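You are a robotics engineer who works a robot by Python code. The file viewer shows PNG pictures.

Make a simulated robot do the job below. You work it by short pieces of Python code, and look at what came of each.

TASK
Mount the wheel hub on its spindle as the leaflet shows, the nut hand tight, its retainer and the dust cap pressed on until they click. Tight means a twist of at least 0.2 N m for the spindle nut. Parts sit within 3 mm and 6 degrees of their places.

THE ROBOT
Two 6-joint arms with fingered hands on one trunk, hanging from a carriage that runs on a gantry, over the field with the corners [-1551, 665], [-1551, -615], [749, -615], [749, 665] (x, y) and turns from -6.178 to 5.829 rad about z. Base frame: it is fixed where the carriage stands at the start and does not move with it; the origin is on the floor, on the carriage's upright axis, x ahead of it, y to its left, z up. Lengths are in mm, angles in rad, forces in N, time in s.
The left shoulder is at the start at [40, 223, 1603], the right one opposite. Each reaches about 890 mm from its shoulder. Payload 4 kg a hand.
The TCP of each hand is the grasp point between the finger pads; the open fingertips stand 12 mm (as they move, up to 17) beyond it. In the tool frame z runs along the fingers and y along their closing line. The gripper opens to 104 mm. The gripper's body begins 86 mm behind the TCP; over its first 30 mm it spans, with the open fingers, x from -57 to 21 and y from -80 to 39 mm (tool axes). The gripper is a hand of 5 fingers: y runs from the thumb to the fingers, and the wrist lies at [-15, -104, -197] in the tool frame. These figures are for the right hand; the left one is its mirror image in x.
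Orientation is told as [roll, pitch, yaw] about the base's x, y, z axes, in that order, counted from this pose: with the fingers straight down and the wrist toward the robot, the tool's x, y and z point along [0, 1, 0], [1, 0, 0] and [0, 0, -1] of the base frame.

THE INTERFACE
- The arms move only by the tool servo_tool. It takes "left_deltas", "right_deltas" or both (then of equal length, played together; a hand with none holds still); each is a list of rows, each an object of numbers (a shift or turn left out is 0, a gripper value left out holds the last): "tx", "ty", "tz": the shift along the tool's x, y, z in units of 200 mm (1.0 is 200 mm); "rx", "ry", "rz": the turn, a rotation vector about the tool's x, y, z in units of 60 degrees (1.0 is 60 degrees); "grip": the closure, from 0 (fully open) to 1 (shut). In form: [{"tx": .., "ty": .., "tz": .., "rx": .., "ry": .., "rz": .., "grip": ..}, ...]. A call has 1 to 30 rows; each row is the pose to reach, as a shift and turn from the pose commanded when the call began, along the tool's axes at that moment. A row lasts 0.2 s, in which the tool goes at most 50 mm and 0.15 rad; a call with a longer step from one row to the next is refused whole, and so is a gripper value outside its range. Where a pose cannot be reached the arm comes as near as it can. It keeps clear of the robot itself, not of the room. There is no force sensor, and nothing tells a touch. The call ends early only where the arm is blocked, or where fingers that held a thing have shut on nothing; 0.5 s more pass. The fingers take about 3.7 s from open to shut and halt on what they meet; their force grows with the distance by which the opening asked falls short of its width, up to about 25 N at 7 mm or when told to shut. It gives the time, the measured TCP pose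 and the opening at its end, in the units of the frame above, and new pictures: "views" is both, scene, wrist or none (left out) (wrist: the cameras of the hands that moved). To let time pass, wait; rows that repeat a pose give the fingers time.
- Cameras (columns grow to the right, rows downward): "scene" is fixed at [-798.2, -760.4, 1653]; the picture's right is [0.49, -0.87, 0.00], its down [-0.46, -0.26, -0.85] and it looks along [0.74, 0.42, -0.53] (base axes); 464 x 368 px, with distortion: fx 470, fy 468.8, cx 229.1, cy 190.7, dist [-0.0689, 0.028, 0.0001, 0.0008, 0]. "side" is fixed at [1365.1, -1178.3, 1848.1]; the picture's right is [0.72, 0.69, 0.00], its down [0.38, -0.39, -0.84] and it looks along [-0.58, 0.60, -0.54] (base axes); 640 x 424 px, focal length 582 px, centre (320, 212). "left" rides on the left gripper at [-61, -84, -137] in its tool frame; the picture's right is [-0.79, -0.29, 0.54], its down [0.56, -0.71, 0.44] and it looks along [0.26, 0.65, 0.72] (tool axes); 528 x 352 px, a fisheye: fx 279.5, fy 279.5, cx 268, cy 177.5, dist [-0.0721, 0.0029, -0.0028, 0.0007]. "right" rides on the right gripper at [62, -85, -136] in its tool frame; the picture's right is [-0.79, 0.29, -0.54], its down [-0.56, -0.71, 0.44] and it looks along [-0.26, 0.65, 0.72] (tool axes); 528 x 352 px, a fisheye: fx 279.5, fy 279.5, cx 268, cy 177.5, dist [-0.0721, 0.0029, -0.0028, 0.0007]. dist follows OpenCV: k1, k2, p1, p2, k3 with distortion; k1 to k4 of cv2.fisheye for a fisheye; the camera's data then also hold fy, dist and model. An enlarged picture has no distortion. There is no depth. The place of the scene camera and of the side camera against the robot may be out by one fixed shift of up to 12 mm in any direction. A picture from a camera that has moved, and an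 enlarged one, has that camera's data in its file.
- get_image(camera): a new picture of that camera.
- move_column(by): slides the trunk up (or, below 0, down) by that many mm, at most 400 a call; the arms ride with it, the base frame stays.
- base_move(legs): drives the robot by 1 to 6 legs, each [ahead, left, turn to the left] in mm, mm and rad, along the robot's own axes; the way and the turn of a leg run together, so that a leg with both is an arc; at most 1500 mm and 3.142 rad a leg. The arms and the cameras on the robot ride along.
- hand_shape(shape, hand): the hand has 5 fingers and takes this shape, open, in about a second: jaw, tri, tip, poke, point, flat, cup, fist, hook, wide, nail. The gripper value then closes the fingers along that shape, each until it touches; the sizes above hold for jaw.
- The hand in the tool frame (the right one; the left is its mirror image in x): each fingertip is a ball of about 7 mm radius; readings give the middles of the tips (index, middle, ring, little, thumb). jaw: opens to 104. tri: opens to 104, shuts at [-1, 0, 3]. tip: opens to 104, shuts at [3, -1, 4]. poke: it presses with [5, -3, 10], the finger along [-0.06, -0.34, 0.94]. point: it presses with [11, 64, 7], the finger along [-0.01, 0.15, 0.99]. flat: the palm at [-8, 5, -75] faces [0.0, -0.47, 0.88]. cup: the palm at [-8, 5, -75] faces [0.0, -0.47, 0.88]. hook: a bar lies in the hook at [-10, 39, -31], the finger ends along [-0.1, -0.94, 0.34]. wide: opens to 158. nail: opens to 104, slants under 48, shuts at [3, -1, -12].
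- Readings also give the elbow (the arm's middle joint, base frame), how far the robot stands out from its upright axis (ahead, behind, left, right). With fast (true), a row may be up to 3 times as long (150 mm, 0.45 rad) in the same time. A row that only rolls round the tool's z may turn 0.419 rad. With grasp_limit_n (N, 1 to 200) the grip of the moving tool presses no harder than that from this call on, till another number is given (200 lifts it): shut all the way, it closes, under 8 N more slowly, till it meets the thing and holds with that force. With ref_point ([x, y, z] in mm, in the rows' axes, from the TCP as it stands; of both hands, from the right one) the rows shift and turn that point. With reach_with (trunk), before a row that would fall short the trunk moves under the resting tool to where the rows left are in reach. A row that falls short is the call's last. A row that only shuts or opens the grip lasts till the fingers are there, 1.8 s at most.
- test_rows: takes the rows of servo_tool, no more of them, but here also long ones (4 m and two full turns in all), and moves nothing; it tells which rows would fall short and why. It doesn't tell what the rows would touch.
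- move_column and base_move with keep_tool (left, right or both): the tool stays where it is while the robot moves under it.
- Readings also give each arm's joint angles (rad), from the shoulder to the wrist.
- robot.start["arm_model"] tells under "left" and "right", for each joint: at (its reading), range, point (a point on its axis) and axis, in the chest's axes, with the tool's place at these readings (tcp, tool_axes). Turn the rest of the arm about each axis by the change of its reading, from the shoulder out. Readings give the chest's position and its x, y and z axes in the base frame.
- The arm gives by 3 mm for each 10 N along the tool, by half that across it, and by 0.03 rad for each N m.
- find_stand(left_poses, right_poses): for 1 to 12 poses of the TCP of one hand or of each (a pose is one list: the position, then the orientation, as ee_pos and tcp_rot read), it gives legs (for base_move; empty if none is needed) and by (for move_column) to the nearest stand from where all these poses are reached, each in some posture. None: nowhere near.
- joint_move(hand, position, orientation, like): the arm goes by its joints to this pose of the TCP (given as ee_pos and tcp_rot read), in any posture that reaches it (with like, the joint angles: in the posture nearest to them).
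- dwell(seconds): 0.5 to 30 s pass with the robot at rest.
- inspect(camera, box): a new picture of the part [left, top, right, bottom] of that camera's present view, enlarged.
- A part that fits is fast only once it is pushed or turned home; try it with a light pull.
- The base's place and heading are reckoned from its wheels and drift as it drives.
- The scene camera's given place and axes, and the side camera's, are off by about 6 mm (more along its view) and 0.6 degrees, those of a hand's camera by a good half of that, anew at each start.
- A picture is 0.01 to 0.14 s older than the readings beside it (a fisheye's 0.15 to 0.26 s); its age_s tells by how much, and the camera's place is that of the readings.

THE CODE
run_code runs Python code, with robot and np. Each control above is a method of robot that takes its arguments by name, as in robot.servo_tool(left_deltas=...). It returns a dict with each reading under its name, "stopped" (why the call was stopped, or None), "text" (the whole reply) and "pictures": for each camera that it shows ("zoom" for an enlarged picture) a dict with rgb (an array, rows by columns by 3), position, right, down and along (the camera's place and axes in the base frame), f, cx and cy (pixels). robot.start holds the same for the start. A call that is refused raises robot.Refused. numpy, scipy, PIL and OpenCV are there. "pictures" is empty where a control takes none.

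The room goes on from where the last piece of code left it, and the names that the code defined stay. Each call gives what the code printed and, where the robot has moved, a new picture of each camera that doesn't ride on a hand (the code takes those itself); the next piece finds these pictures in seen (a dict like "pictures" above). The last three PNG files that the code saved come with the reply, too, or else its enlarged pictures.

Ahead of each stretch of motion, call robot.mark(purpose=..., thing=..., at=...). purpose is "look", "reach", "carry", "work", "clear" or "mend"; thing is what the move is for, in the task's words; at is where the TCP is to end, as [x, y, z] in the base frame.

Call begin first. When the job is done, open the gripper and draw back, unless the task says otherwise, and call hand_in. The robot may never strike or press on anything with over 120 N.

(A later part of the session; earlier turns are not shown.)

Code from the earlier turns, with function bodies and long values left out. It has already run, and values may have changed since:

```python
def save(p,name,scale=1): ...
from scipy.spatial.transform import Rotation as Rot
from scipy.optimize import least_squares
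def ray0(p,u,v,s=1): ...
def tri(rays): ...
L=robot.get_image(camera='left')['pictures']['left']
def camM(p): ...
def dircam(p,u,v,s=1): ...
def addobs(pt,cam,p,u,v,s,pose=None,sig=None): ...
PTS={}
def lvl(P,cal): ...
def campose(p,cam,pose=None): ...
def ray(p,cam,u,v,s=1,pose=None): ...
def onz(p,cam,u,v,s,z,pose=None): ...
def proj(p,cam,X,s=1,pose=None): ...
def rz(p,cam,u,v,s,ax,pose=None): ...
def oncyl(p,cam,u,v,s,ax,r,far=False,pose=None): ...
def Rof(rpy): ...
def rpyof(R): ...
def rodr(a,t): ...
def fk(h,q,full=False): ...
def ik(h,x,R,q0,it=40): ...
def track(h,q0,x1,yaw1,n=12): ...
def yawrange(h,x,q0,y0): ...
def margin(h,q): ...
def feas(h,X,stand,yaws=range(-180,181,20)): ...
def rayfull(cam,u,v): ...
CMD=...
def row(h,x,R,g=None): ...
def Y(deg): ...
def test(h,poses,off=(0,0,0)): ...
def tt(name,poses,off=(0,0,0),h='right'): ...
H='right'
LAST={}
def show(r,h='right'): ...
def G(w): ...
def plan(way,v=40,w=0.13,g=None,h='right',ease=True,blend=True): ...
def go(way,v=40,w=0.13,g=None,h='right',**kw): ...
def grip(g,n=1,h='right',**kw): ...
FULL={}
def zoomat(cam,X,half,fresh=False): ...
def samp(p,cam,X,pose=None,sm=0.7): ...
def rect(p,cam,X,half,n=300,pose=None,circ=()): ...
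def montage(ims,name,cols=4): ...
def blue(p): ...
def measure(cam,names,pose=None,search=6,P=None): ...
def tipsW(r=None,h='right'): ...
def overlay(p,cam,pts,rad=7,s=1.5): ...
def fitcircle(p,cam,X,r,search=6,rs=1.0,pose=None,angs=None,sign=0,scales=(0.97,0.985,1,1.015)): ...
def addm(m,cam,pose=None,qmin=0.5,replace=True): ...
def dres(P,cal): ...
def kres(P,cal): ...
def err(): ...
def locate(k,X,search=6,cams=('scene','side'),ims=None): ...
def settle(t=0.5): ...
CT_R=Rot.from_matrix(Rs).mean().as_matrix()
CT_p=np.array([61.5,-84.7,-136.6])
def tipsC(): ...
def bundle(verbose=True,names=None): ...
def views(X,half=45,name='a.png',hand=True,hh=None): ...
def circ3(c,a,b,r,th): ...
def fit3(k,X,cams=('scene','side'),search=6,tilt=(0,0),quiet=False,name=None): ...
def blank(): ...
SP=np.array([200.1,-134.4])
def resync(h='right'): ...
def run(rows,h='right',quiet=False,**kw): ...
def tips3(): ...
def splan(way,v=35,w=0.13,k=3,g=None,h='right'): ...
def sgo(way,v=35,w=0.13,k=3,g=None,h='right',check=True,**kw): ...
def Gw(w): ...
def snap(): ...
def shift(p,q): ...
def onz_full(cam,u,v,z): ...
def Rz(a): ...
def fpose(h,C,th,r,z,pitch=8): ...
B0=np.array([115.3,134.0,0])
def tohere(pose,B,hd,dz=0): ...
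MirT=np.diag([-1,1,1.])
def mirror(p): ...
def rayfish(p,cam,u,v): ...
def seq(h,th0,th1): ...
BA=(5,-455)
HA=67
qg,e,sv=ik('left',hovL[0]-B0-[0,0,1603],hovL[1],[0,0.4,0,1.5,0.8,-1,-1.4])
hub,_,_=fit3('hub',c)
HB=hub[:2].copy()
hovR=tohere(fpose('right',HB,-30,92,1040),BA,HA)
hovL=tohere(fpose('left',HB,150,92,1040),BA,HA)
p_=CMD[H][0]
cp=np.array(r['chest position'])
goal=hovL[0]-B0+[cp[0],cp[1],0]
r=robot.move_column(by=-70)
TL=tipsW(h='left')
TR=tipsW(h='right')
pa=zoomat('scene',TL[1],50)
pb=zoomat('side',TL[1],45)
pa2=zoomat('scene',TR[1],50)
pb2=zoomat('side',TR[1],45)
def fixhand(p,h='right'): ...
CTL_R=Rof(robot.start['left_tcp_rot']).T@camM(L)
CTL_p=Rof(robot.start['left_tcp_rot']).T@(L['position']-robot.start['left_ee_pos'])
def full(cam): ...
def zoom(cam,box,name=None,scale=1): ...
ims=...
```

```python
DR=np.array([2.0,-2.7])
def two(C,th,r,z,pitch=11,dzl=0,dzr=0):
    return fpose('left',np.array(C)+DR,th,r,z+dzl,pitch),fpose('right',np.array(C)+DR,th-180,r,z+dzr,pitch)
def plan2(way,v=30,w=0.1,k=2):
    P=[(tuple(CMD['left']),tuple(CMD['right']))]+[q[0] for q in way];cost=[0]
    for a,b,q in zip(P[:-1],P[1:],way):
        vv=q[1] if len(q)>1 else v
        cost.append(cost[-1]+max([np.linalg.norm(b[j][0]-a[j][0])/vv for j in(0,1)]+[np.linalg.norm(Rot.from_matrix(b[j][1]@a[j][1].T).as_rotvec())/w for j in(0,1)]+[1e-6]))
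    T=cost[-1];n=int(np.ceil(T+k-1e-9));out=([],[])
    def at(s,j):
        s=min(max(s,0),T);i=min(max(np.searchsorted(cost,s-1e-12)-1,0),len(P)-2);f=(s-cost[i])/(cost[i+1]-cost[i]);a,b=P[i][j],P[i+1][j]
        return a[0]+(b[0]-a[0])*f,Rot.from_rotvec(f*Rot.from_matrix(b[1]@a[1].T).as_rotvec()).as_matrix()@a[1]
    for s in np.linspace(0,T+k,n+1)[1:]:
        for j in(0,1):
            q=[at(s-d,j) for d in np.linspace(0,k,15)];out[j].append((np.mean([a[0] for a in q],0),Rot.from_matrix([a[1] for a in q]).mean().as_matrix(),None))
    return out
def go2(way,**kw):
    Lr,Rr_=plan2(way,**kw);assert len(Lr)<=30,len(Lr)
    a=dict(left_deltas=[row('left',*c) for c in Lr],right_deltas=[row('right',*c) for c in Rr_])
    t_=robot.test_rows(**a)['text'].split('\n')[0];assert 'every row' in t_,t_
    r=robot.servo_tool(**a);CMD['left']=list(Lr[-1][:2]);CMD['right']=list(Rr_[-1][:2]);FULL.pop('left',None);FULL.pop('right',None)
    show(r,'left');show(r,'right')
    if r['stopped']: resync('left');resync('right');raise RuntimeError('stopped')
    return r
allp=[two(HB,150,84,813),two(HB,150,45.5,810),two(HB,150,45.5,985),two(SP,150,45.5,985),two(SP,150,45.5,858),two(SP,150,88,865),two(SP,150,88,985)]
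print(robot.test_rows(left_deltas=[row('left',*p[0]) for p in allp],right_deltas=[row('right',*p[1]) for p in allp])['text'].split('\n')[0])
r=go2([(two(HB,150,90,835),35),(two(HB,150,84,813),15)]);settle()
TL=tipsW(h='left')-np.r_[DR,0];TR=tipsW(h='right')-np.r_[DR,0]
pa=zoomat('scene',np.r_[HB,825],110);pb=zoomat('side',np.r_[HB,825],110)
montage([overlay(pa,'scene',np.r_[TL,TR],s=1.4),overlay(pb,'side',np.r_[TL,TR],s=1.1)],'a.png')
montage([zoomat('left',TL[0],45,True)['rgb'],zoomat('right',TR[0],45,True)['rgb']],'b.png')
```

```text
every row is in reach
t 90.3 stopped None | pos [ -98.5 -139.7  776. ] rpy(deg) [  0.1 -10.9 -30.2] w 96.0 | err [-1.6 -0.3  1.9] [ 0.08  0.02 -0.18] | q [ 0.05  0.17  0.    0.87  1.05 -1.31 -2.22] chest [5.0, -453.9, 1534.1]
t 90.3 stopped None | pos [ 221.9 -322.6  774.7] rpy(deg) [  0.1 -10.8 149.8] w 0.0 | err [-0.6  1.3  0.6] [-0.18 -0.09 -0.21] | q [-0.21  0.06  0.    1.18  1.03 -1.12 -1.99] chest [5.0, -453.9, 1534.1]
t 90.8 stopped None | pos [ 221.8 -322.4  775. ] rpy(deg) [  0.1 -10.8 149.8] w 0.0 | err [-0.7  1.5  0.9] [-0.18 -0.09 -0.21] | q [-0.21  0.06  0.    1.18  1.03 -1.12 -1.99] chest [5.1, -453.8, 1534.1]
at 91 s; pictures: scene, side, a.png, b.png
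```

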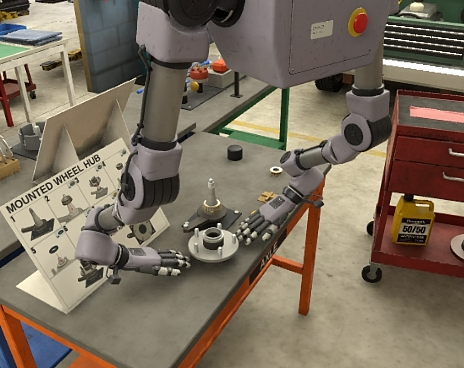

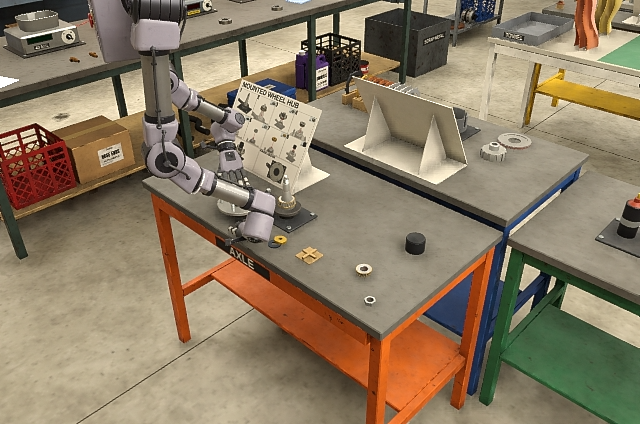

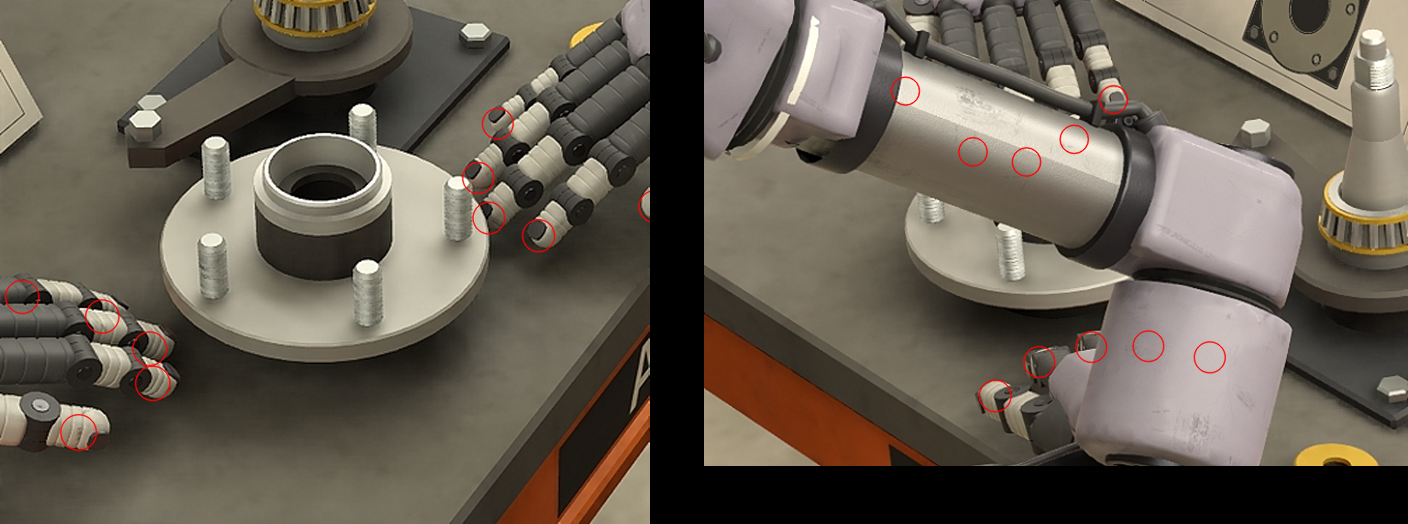

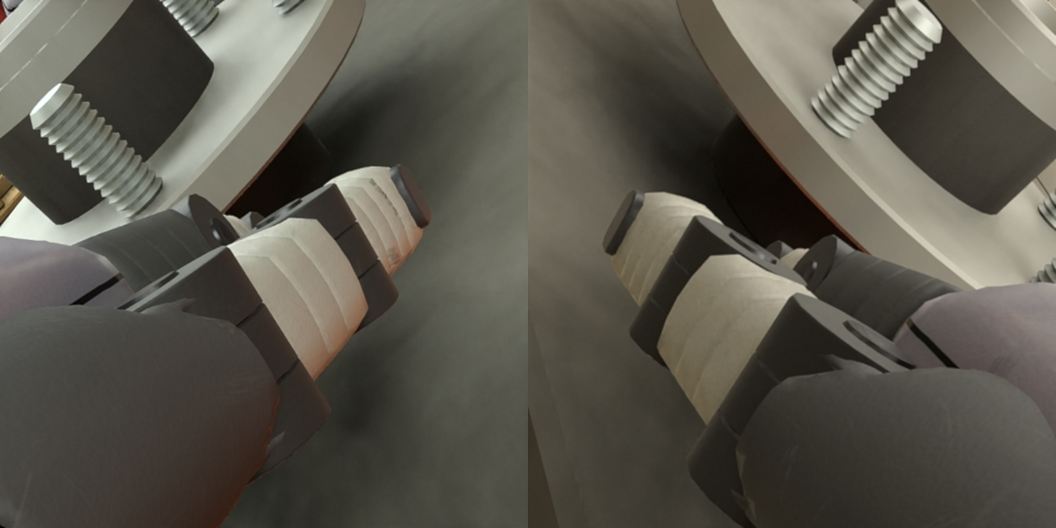

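```python
DRL=np.array([2.1,1.0]);DRR=np.array([3.0,-2.5])
def two(C,th,r,z,pitch=11,dzl=-0.5,dzr=0):
    return fpose('left',np.array(C)+DRL,th,r,z+dzl,pitch),fpose('right',np.array(C)+DRR,th-180,r,z+dzr,pitch)
r=go2([(two(HB,150,72,809.5),12),(two(HB,150,46,809.5),10)],k=1.5)
c,_,_=fit3('hub',hub,('scene',))
robot.mark(purpose='carry',thing='wheel hub',at=two(SP,150,46,860)[1][0].tolist())
r=go2([(two(HB,150,46,835),5)],k=1.5);settle()
print(LAST['left_fingertips']);print(LAST['right_fingertips'])
for h in('scene','left','right'):
    m,i=measure(h,['hub'],P={'hub':hub+[0,0,14]},search=14)
pa=zoomat('scene',np.r_[HB,840],100);pb=zoomat('side',np.r_[HB,840],100)
montage([overlay(pa,'scene',[],s=1.4),overlay(pb,'side',[],s=1.1)],'a.png')
montage([FULL['left']['rgb'],FULL['right']['rgb']],'b.png')
```

```text
t 92.4 stopped None | pos [ -67.4 -153.3  771.3] rpy(deg) [  0.  -10.9 -29.9] w 96.0 | err [-3.5  1.4  1.2] [0.06 0.1  0.09] | q [ 0.04  0.11  0.    0.88  1.   -1.28 -2.19] chest [4.8, -453.8, 1534.1]
t 92.4 stopped None | pos [ 190.5 -305.7  770.5] rpy(deg) [  0.1 -10.9 149.8] w 0.0 | err [-0.1 -1.  -0.1] [-0.13  0.01 -0.21] | q [-0.19 -0.01  0.    1.14  0.96 -1.09 -1.99] chest [4.8, -453.8, 1534.1]
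hub ('scene',) centre [  61.65 -222.9   877.91] tilt(deg about x,y) [-0.1  0. ] q 1.0 | in tool [ -6.32 170.24 -76.21]
t 94.3 stopped None | pos [ -69.2 -153.9  792.6] rpy(deg) [  0.   -9.7 -30.1] w 96.0 | err [-5.3  0.8 -3. ] [ 0.63  1.09 -0.08] | q [-0.06  0.11  0.    1.1   0.96 -1.33 -2.07] chest [5.0, -454.2, 1534.1]
t 94.3 stopped None | pos [ 192.4 -306.6  791.3] rpy(deg) [  0.4  -9.7 149.7] w 0.0 | err [ 1.8 -1.9 -4.8] [-1.   -0.94 -0.21] | q [-0.25 -0.02  0.    1.3   0.9  -1.14 -1.89] chest [5.0, -454.2, 1534.1]
t 94.9 stopped None | pos [ 192.6 -306.7  791.2] rpy(deg) [  0.3  -9.8 149.7] w 0.0 | err [ 2.  -2.  -4.9] [-0.85 -0.9  -0.23] | q [-0.25 -0.02  0.    1.3   0.9  -1.14 -1.89] chest [4.9, -454.2, 1534.1]
[[-14.9, 94.0, -21.6], [9.3, 106.2, -18.9], [35.0, 97.2, -24.0], [59.3, 72.7, -32.1], [-41.0, 55.6, -47.1]]
[[15.0, 96.5, -24.3], [-10.5, 108.3, -22.5], [-35.0, 96.7, -22.9], [-58.6, 73.3, -34.3], [40.4, 56.6, -47.1]]
scene hub [  2.8 -11.2   0. ] 22.1 0.39
left hub [0.75 2.99 0.  ] 23.35 0.36
right hub [-10.6   -7.05   0.  ] 21.92 0.37
at 96 s; pictures: scene, side, a.png, b.png
```

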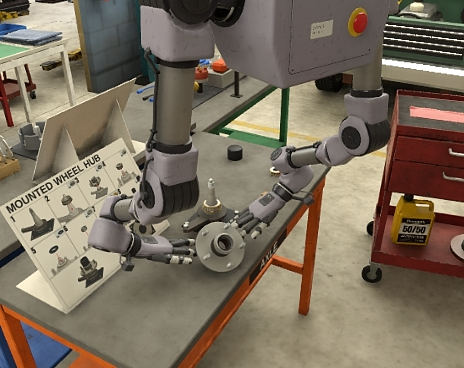

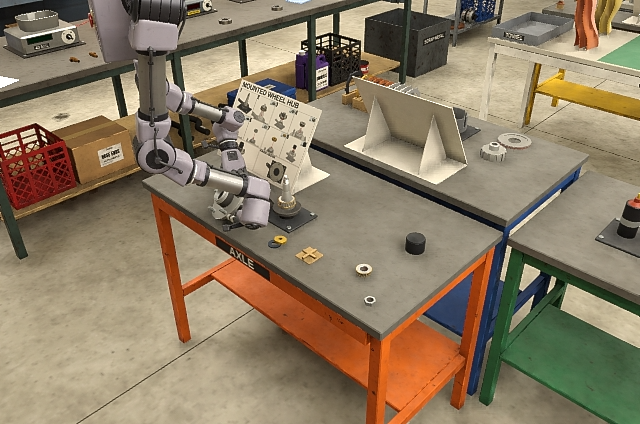

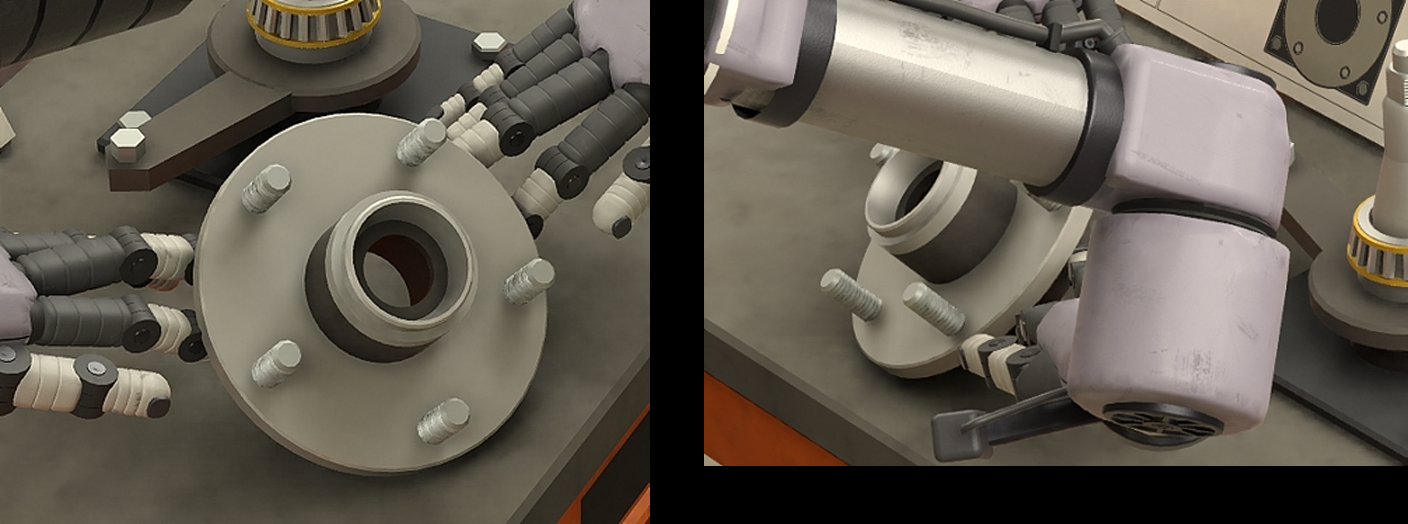

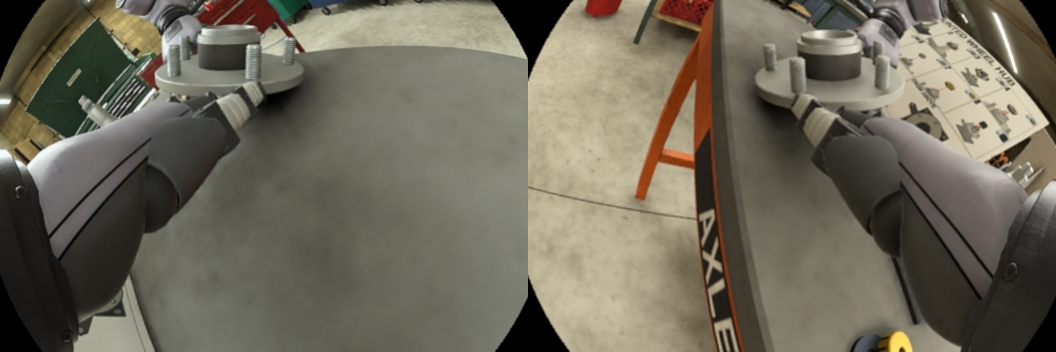

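```python
top,e=tri([ray(pa,'scene',410,260,1.4),ray(pb,'side',908-704,190,1.1)]);print(top,e)
studs=[(432,131),(276,178),(287,354),(456,412),(540,272)]
def hubpts(y):
    Rm=Rot.from_rotvec([y[3],y[4],0]).as_matrix()@Rz(y[5]);return y[:3],Rm
def res(y):
    t,Rm=hubpts(y);r=list(proj(pa,'scene',t,1.4)[0]-[410,260])+list((proj(pb,'side',t,1.1)[0]-[204,190])*0.3)
    for i,uv in enumerate(studs):
        a=np.radians(72*i);r+=list(proj(pa,'scene',t+Rm@[56.8*np.cos(a),56.8*np.sin(a),-10],1.4)[0]-uv)
    for i,uv in((3,(831-704,279)),(4,(913-704,294))):
        a=np.radians(72*i);r+=list(proj(pb,'side',t+Rm@[56.8*np.cos(a),56.8*np.sin(a),-10],1.1)[0]-uv)
    return r
s=least_squares(res,np.r_[top,0.5,-0.3,20]);t,Rm=hubpts(s.x);print(s.x,np.abs(s.fun).max(),'axis',Rm[:,2],np.degrees(np.arccos(Rm[2,2])))
ua=np.array([np.cos(np.radians(150)),np.sin(np.radians(150)),0]);ub=np.array([0.5,0.866,0])
def ab(X): d=X-np.r_[HB,0];return np.array([d@ua,d@ub,d[2]]).round(1)
dn=-np.cross(np.cross(Rm[:,2],[0,0,1]),Rm[:,2]);dn/=np.linalg.norm(dn)
print('flange bottom centre (along,lateral,z)',ab(t-46*Rm[:,2]),'foot',ab(t-74*Rm[:,2]),'rim low',ab(t-46*Rm[:,2]+70*dn),'foot low',ab(t-74*Rm[:,2]+33*dn))
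for h,D in(('left',DRL),('right',DRR)): print(h,[ab(x-np.r_[D,0]).tolist() for x in tipsW(h=h)])
print('foot radius',np.linalg.norm(onz('dh','side',490,566,1.5,800)[:2]-PTS['hub'][:2]))
save(zoomat('scene',t-46*Rm[:,2],90),'a.png',2)
```

```text
[  40.4673 -274.8552  877.2612] [1.7810898988635167, 1.781089898863342]
[  39.252  -273.8353  879.0836    0.6149   -0.3103   22.3031] 2.6891027819885918 axis [-0.2863 -0.5674  0.7721] 39.46101715074398
flange bottom centre (along,lateral,z) [ -2.1 -30.5 843.6] foot [ -1.1 -12.7 822. ] rim low [ -5.2 -84.4 799.1] foot low [ -2.6 -38.1 801. ]
left [[62.6, -27.3, 829.8], [50.1, -3.1, 829.2], [59.8, 22.6, 832.7], [85.3, 46.9, 836.6], [104.8, -53.4, 848.4]]
right [[-58.1, -25.2, 831.6], [-46.3, 0.3, 831.7], [-57.9, 24.8, 830.0], [-83.0, 48.3, 837.2], [-101.2, -50.7, 847.4]]
foot radius 35.56369678550358
at 96 s; pictures: a.png
```

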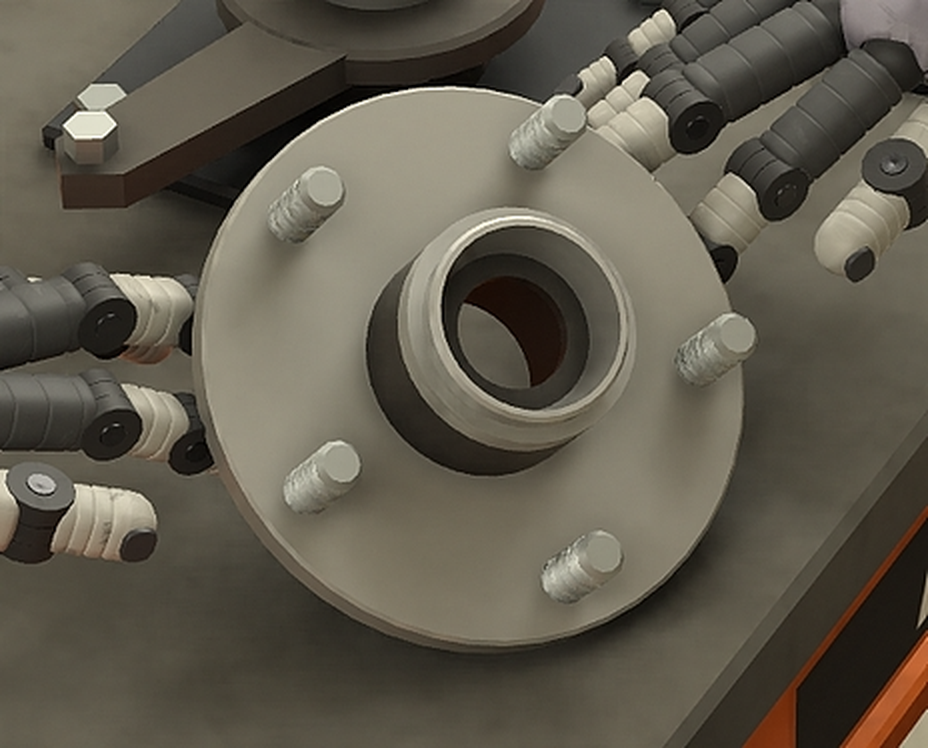

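```python
robot.mark(purpose='mend',thing='wheel hub',at=two(HB,150,46,810)[1][0].tolist())
def hubview(X=None,name='a.png',half=100):
    X=np.r_[HB,840] if X is None else X
    pa=zoomat('scene',X,half);pb=zoomat('side',X,half)
    montage([overlay(pa,'scene',[],s=1.4),overlay(pb,'side',[],s=1.1)],name);return pa,pb
r=go2([(two(HB,150,46,823),2.2)],k=1.5);settle()
print(LAST['left_fingertips']);print(LAST['right_fingertips']);show(LAST,'left')
pa,pb=hubview()
```

```text
t 97.4 stopped None | pos [ -65.9 -154.4  784.2] rpy(deg) [ -0.1 -10.4 -29.9] w 96.0 | err [-2.   0.3  0.6] [0.27 0.57 0.08] | q [-0.02  0.11  0.    1.01  0.97 -1.31 -2.12] chest [5.1, -454.0, 1533.9]
t 97.4 stopped None | pos [ 192.2 -306.8  781.5] rpy(deg) [ -0.1 -10.4 150. ] w 96.0 | err [ 1.6 -2.1 -2.6] [-0.19 -0.55 -0.02] | q [-0.22 -0.02  0.    1.23  0.93 -1.12 -1.94] chest [5.1, -454.0, 1533.9]
t 98.1 stopped None | pos [ 193.  -305.8  781.7] rpy(deg) [ -0.3 -10.3 150.3] w 96.0 | err [ 2.4 -1.1 -2.4] [-0.08 -0.81  0.28] | q [-0.22 -0.02  0.    1.23  0.93 -1.12 -1.95] chest [5.2, -454.0, 1534.1]
[[-15.3, 90.4, -19.2], [9.7, 104.1, -17.0], [35.0, 97.2, -24.0], [59.3, 72.7, -32.1], [-41.0, 55.6, -47.1]]
[[15.0, 95.1, -25.9], [-10.1, 106.4, -19.9], [-35.0, 96.7, -22.9], [-58.9, 75.1, -36.0], [40.4, 56.6, -47.1]]
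t 98.1 stopped None | pos [ -66.6 -153.9  783.2] rpy(deg) [  0.2 -10.  -30. ] w 96.0 | err [-2.7  0.8 -0.4] [0.63 0.76 0.01] | q [-0.02  0.11  0.    1.01  0.97 -1.31 -2.12] chest [5.2, -454.0, 1534.1]
at 98 s; pictures: scene, side, a.png
```

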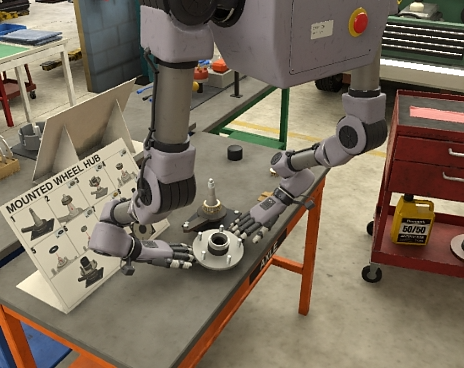

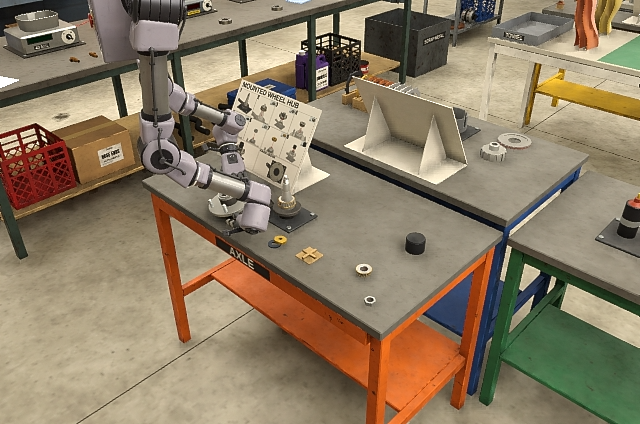

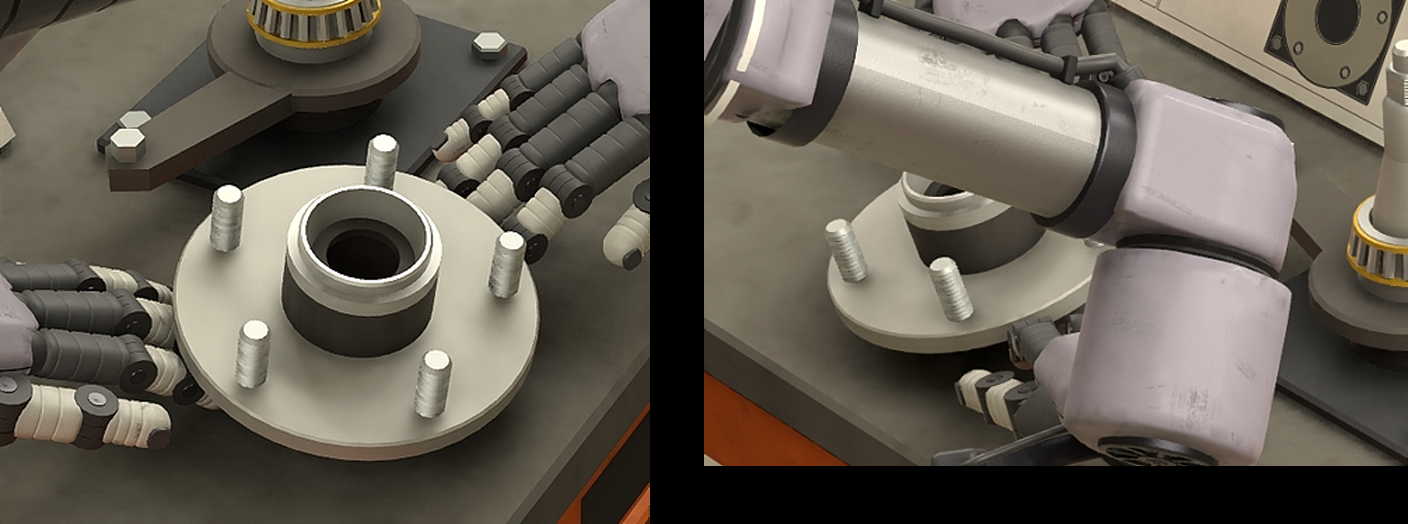

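```python
def hubfit(obs,y0):
    """obs: list of (picture,cam,scale,idx,uv); idx -1 = top centre, 0..4 studs"""
    def res(y):
        t,Rm=hubpts(y);r=[]
        for p,cam,s_,i,uv in obs:
            a=np.radians(72*i);X=t if i<0 else t+Rm@[56.8*np.cos(a),56.8*np.sin(a),-10]
            r+=list(proj(p,cam,X,s_)[0]-uv)
        return r
    s=least_squares(res,y0);t,Rm=hubpts(s.x);print(s.x.round(3),'res',np.abs(s.fun).max().round(1),'tilt',np.degrees(np.arccos(Rm[2,2])).round(1),'axis(al,lat)',(Rm[:,2]@ua).round(3),(Rm[:,2]@ub).round(3));return t,Rm
t,Rm=hubfit([(pa,'scene',1.4,i,uv) for i,uv in[(-1,(367,232)),(0,(383,143)),(1,(229,194)),(2,(255,330)),(3,(436,360)),(4,(510,241))]]+[(pb,'side',1.1,3,(838-704,228)),(pb,'side',1.1,4,(942-704,265))],np.r_[55,-240,880,0.2,-0.1,20])
dn=-np.cross(np.cross(Rm[:,2],[0,0,1]),Rm[:,2]);dn/=np.linalg.norm(dn)
print('flange bottom centre (along,lateral,z)',ab(t-46*Rm[:,2]),'foot',ab(t-74*Rm[:,2]),'foot low',ab(t-74*Rm[:,2]+35.6*dn))
for h,D in(('left',DRL),('right',DRR)):
    T_=tipsW(h=h)-np.r_[D,0];print(h,[ab(x).tolist() for x in T_[:3]]);q=(T_-(t-46*Rm[:,2]))@Rm;print('   in hub: r',np.hypot(q[:,0],q[:,1]).round(1),'z',q[:,2].round(1))
TL=tipsW(h='left')-np.r_[DRL,0];TR=tipsW(h='right')-np.r_[DRR,0]
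montage([overlay(zoomat('scene',TL[0]+15*ua,40),'scene',TL,s=1.3),overlay(zoomat('scene',TR[0]-15*ua+10*ub,45),'scene',TR,s=1.3)],'a.png')
```

```text
[  44.761 -252.218  879.784    0.198   -0.103   22.89 ] res 1.9 tilt 12.8 axis(al,lat) -0.01 -0.221
flange bottom centre (along,lateral,z) [  2.7 -28.  834.9] foot [  3.  -21.8 807.6] foot low [  1.5 -56.5 799.7]
left [[63.5, -26.0, 817.8], [49.6, -1.0, 818.1], [57.6, 24.3, 823.9]]
   in hub: r [ 60.7  51.9  73.1 108.5 102.5] z [-17.7 -22.8 -22.9 -24.8   8.4]
right [[-60.2, -25.5, 824.0], [-47.9, -0.4, 820.3], [-57.8, 24.5, 821.7]]
   in hub: r [ 63.   56.   77.6 111.9 106.8] z [-10.6 -19.9 -24.  -20.1   8.9]
at 98 s; pictures: a.png
```

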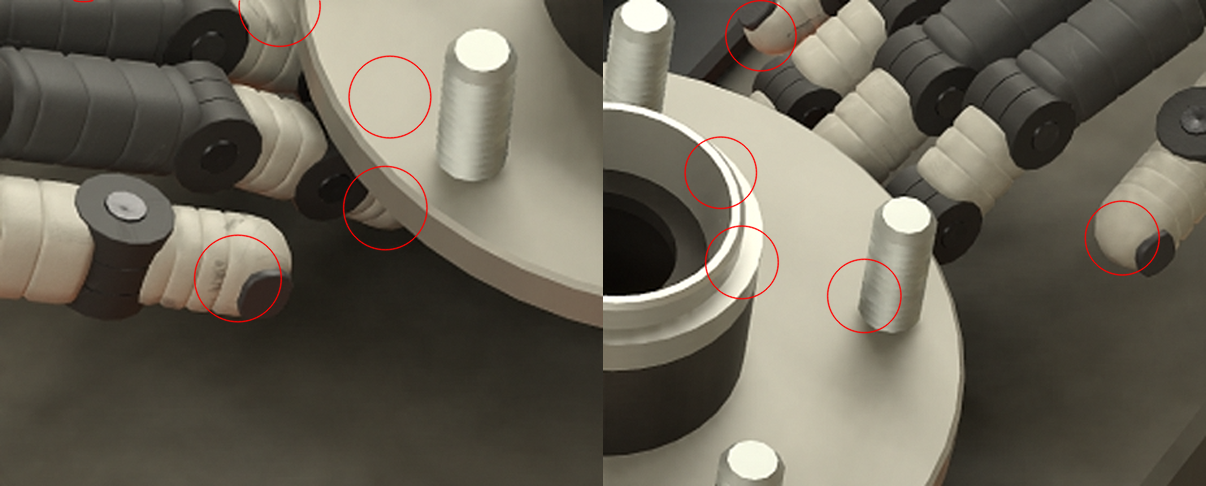

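```python
r=go2([(two(HB,150,48,809.5),2.8)],k=1.5);settle()
print(LAST['left_fingertips']);print(LAST['right_fingertips']);show(LAST,'left')
m,i=measure('scene',['hub'],P={'hub':np.r_[HB,874.2]-24*ub},search=12);hub=onz(m['hub'][0],'scene',*m['hub'][1],1,874.2);print(hub,ab(hub))
pa,pb=hubview(hub-[0,0,35])
```

```text
t 100.1 stopped None | pos [ -68.4 -152.3  769.2] rpy(deg) [  0.3 -10.1 -30.1] w 96.0 | err [-2.8  1.4 -0.9] [ 0.67  0.6  -0.09] | q [ 0.04  0.11  0.    0.88  0.99 -1.27 -2.19] chest [4.8, -453.8, 1534.1]
t 100.1 stopped None | pos [ 191.9 -304.2  769.7] rpy(deg) [ -0.3 -10.9 150.2] w 0.1 | err [-0.5  1.5 -0.9] [ 0.19 -0.24  0.12] | q [-0.19 -0.01  0.    1.14  0.96 -1.09 -2.  ] chest [4.8, -453.8, 1534.1]
t 100.6 stopped None | pos [ 190.3 -302.1  771.3] rpy(deg) [ -0.2 -11.1 150.1] w 0.1 | err [-2.1  3.6  0.7] [0.2  0.02 0.08] | q [-0.19 -0.01  0.    1.14  0.97 -1.09 -2.  ] chest [4.7, -453.7, 1534.1]
[[-14.8, 96.8, -26.0], [9.9, 105.4, -19.7], [35.0, 97.2, -24.0], [59.3, 72.7, -32.1], [-41.0, 55.6, -47.1]]
[[15.8, 98.5, -27.5], [-10.3, 105.2, -17.8], [-35.0, 96.7, -22.9], [-59.4, 76.3, -37.7], [40.4, 56.6, -47.1]]
t 100.6 stopped None | pos [ -68.2 -152.2  769.3] rpy(deg) [  0.3 -10.1 -30.1] w 96.0 | err [-2.6  1.5 -0.8] [ 0.67  0.6  -0.09] | q [ 0.04  0.11  0.    0.88  0.99 -1.27 -2.19] chest [4.7, -453.7, 1534.1]
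scene hub [-3.65 -2.91  0.  ] 22.68 0.99
[  50.158 -243.974  874.2  ] [  1.7 -28.3 874.2]
at 101 s; pictures: scene, side, a.png
```

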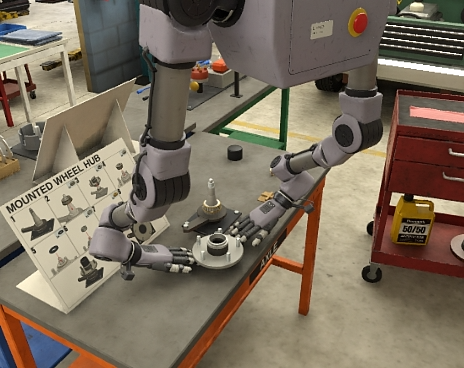

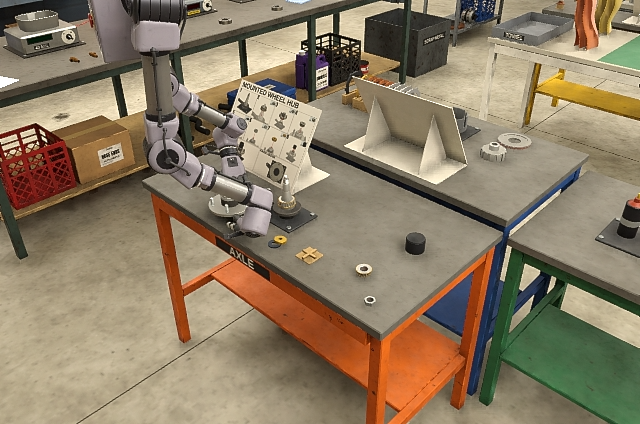

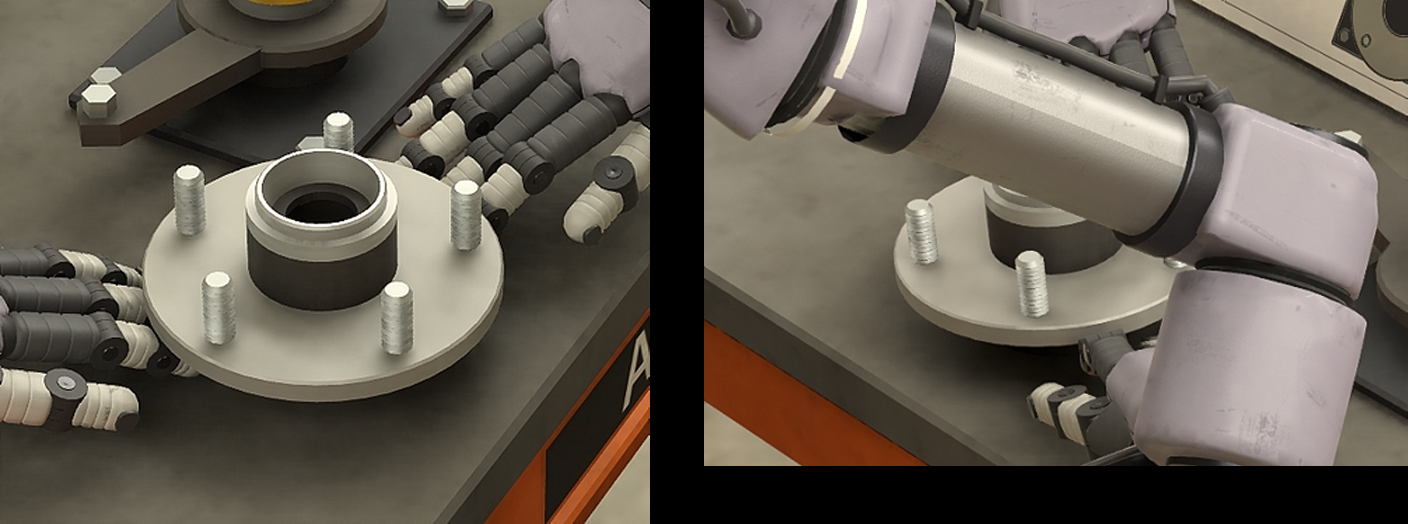

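```python
HB=hub[:2].copy()
TIPI={'right':np.array([15,96.5,-24.]),'left':np.array([-15,96.5,-24.5])}
def ipose(h,C,th,r,z,pitch=11,side=1.5):
    R=Rof([0,-np.radians(pitch),np.radians(th+180)]);tip=np.array([C[0]+r*np.cos(np.radians(th)),C[1]+r*np.sin(np.radians(th)),z])
    return tip-R@(TIPI[h]+[side*(1 if h=='right' else -1),0,0]),R
def two(C,th,r,z,roll=0,dzl=0,dzr=0,sw=10):
    out=[ipose('left',np.array(C)+DRL,th+sw,r,z+dzl),ipose('right',np.array(C)+DRR,th-180-sw,r,z+dzr)]
    a=np.array([np.cos(np.radians(th)),np.sin(np.radians(th)),0]);M=Rot.from_rotvec(a*np.radians(roll)).as_matrix();o=np.r_[np.array(C)+(DRL+DRR)/2,z+15]
    return tuple((o+M@(x-o),M@R) for x,R in out)
def go2(way,g=None,**kw):
    Lr,Rr_=plan2(way,**kw);assert len(Lr)<=30,len(Lr)
    a=dict(left_deltas=[row('left',c[0],c[1],g) for c in Lr],right_deltas=[row('right',c[0],c[1],g) for c in Rr_])
    t_=robot.test_rows(**a)['text'].split('\n')[0];assert 'every row' in t_,t_
    r=robot.servo_tool(**a);CMD['left']=list(Lr[-1][:2]);CMD['right']=list(Rr_[-1][:2]);FULL.pop('left',None);FULL.pop('right',None)
    show(r,'left');show(r,'right')
    if r['stopped']: resync('left');resync('right');raise RuntimeError('stopped')
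    return r
allp=[two(HB,152,54,813),two(HB,152,50,990),two(SP,152,50,990),two(SP,152,50,862),two(SP,152,92,868),two(SP,152,92,985)]
t_=robot.test_rows(left_deltas=[row('left',*p[0]) for p in allp],right_deltas=[row('right',*p[1]) for p in allp])['text'];print([l[:150] for l in t_.split('\n') if 'fingertips' not in l])
assert 'every row' in t_
r=go2([(two(HB,151,59,813,sw=3),6),(two(HB,152,58,813),6),(two(HB,152,54,813),4)],g=0.0,k=1,w=0.05);settle()
print(LAST['left_fingertips']);print(LAST['right_fingertips']);show(LAST,'left')
for h in('scene','left','right'): m,i=measure(h,['hub'],P={'hub':hub},search=6)
pa,pb=hubview(hub-[0,0,35])
montage([FULL['left']['rgb'],FULL['right']['rgb']],'b.png')
```

```text
['every row is in reach']
t 103.0 stopped None | pos [ -83.5 -183.   769.1] rpy(deg) [  0.2 -10.6 -18.1] w 0.2 | err [-3.9 -0.2 -1.4] [ 0.28  0.33 -0.07] | q [-0.15  0.14  0.    1.08  1.11 -1.15 -2.07] chest [4.8, -453.7, 1534.1]
t 103.0 stopped None | pos [ 175.2 -320.7  770. ] rpy(deg) [  0.1 -10.9 141.7] w 0.1 | err [-1.7  1.5 -1. ] [-0.16 -0.02 -0.29] | q [-0.29 -0.02  0.    1.23  1.01 -0.99 -1.93] chest [4.8, -453.7, 1534.1]
t 103.5 stopped None | pos [ 175.1 -320.5  770.2] rpy(deg) [  0.3 -10.9 141.8] w 0.1 | err [-1.8  1.7 -0.8] [-0.34  0.12 -0.13] | q [-0.29 -0.02  0.    1.23  1.   -0.99 -1.93] chest [4.8, -453.8, 1534.1]
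[[-14.6, 94.6, -23.6], [10.1, 107.1, -19.7], [35.0, 97.2, -24.0], [59.3, 72.7, -32.1], [-41.0, 55.6, -47.1]]
[[14.8, 93.8, -20.5], [-10.2, 107.1, -19.0], [-35.0, 96.7, -22.9], [-59.4, 76.3, -37.7], [40.4, 56.6, -47.1]]
t 103.5 stopped None | pos [ -83.5 -183.   768.6] rpy(deg) [  0.2 -10.5 -18.2] w 96.1 | err [-3.9 -0.2 -1.9] [ 0.32  0.44 -0.19] | q [-0.15  0.14  0.    1.08  1.11 -1.15 -2.06] chest [4.8, -453.8, 1534.1]
scene hub [-2.26 -6.64  0.  ] 22.69 1.0
left hub [-6.22 -4.91  0.  ] 23.16 0.34
right hub [-0.55  1.33  0.  ] 22.96 0.36
at 104 s; pictures: scene, side, a.png, b.png
```

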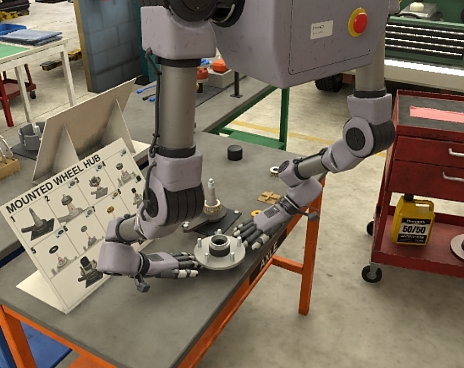

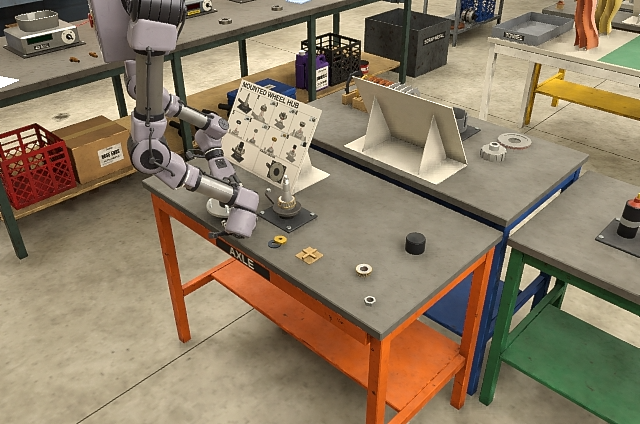

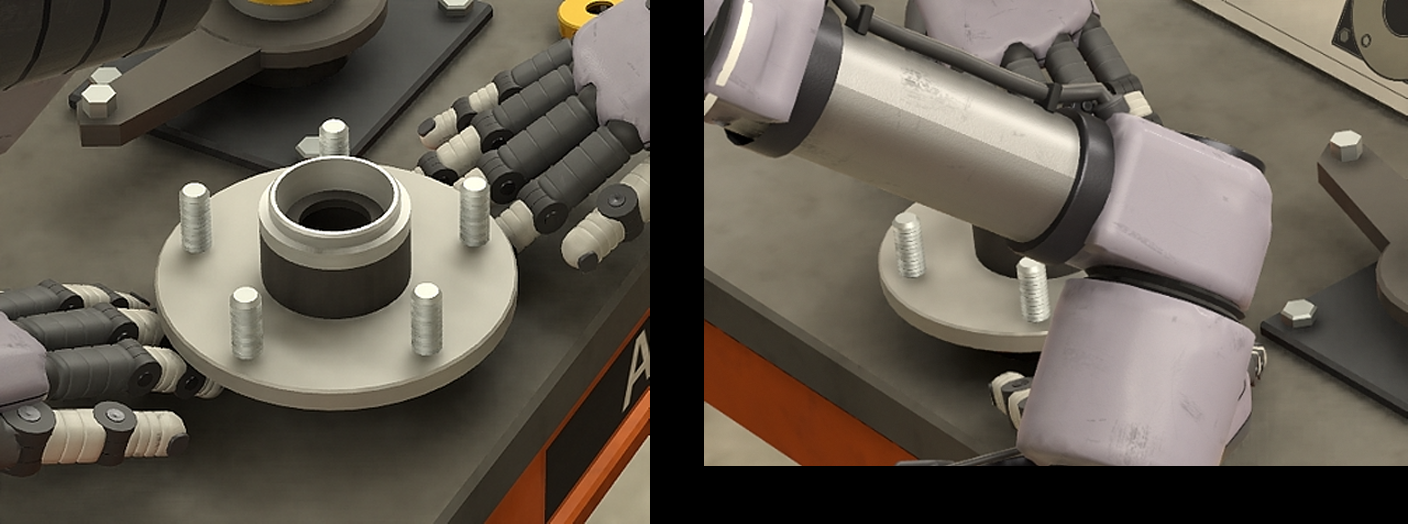

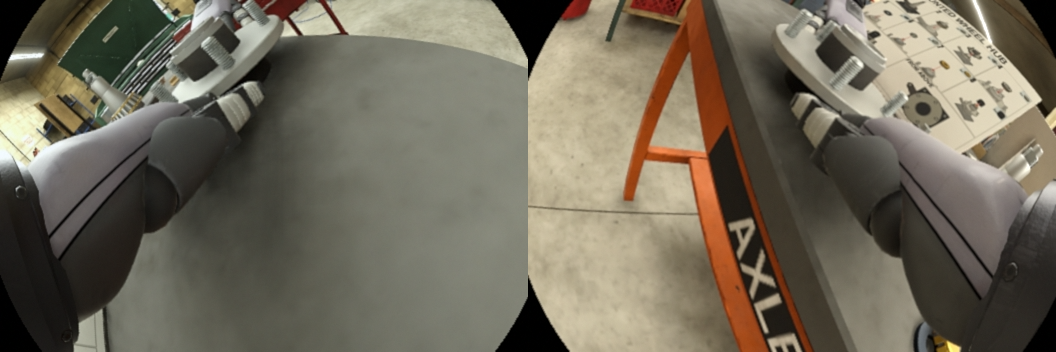

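```python
TL=tipsW(h='left')-np.r_[DRL,0];TR=tipsW(h='right')-np.r_[DRR,0]
qa=zoomat('scene',(TL[0]+TL[4])/2+20*ua,55);qb=zoomat('scene',(TR[0]+TR[4])/2-20*ua+[0,0,10],55)
save(overlay(qa,'scene',TL,s=2),'a.png');save(overlay(qb,'scene',TR,s=2),'b.png')
```

```text
at 104 s; pictures: a.png, b.png
```

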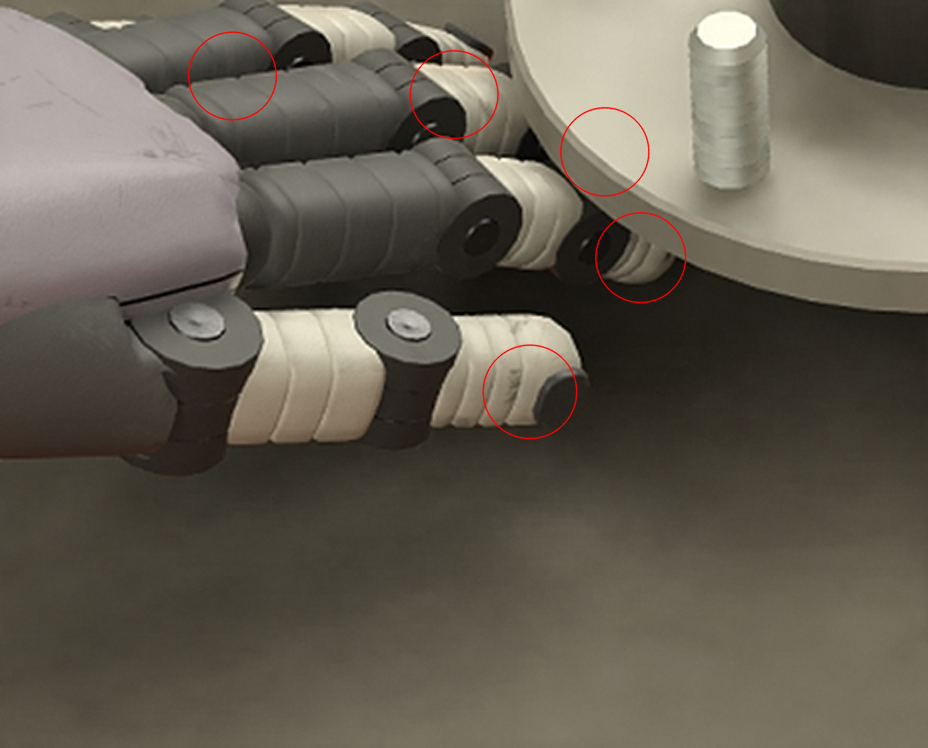

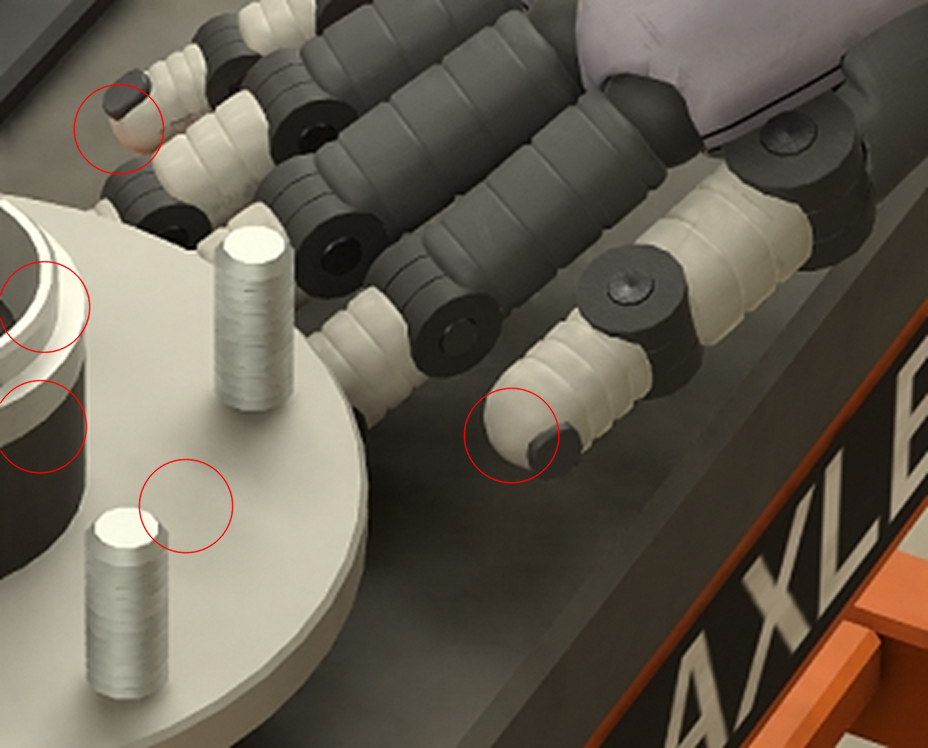

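```python
feat={'ttip':((535,373),(535,418)),'tIP':((408,323),(630,287)),'tMCP':((197,322),(789,131)),'iPIP':((481,236),(458,335)),'mPIP':((428,133),(340,255)),'rPIP':((298,62),(316,140))}
def toolray(h,p,uv,D):
    o,d=ray(p,'scene',*uv,2);R=Rof(LAST[h+'_tcp_rot']);o=R.T@(o+np.r_[D,0]-LAST[h+'_ee_pos']);d=R.T@d
    return (MirT@o,MirT@d) if h=='left' else (o,d)
FT={}
for k,(a,b) in feat.items():
    FT[k],e=tri([toolray('left',qa,a,DRL),toolray('right',qb,b,DRR)]);print(k,FT[k].round(1),np.round(e,1))
o,d=toolray('left',qa,(592,247),DRL);print('iDIP',o+d*((22-o[0])/d[0]));o,d=toolray('left',qa,(481,236),DRL);print('iPIP',o+d*((22-o[0])/d[0]))
o,d=toolray('left',qa,(635,243),DRL);print('itip',o+d*((14.6-o[0])/d[0]))
blank()
```

```text
ttip [ 44.   55.8 -53. ] [0.3 0.3]
tIP [ 37.7  41.2 -71.4] [1.1 1.1]
tMCP [ 28.1  13.4 -89.6] [0.8 0.8]
iPIP [ 26.3  63.  -59.9] [3.4 3.4]
mPIP [  2.7  71.5 -59. ] [3.3 3.3]
rPIP [-21.   65.6 -63.4] [3.2 3.2]
iDIP [ 22.      82.7439 -41.7943]
iPIP [ 22.      64.8909 -59.9185]
itip [ 14.6     94.3437 -27.1477]
at 104 s; pictures: z.png
```

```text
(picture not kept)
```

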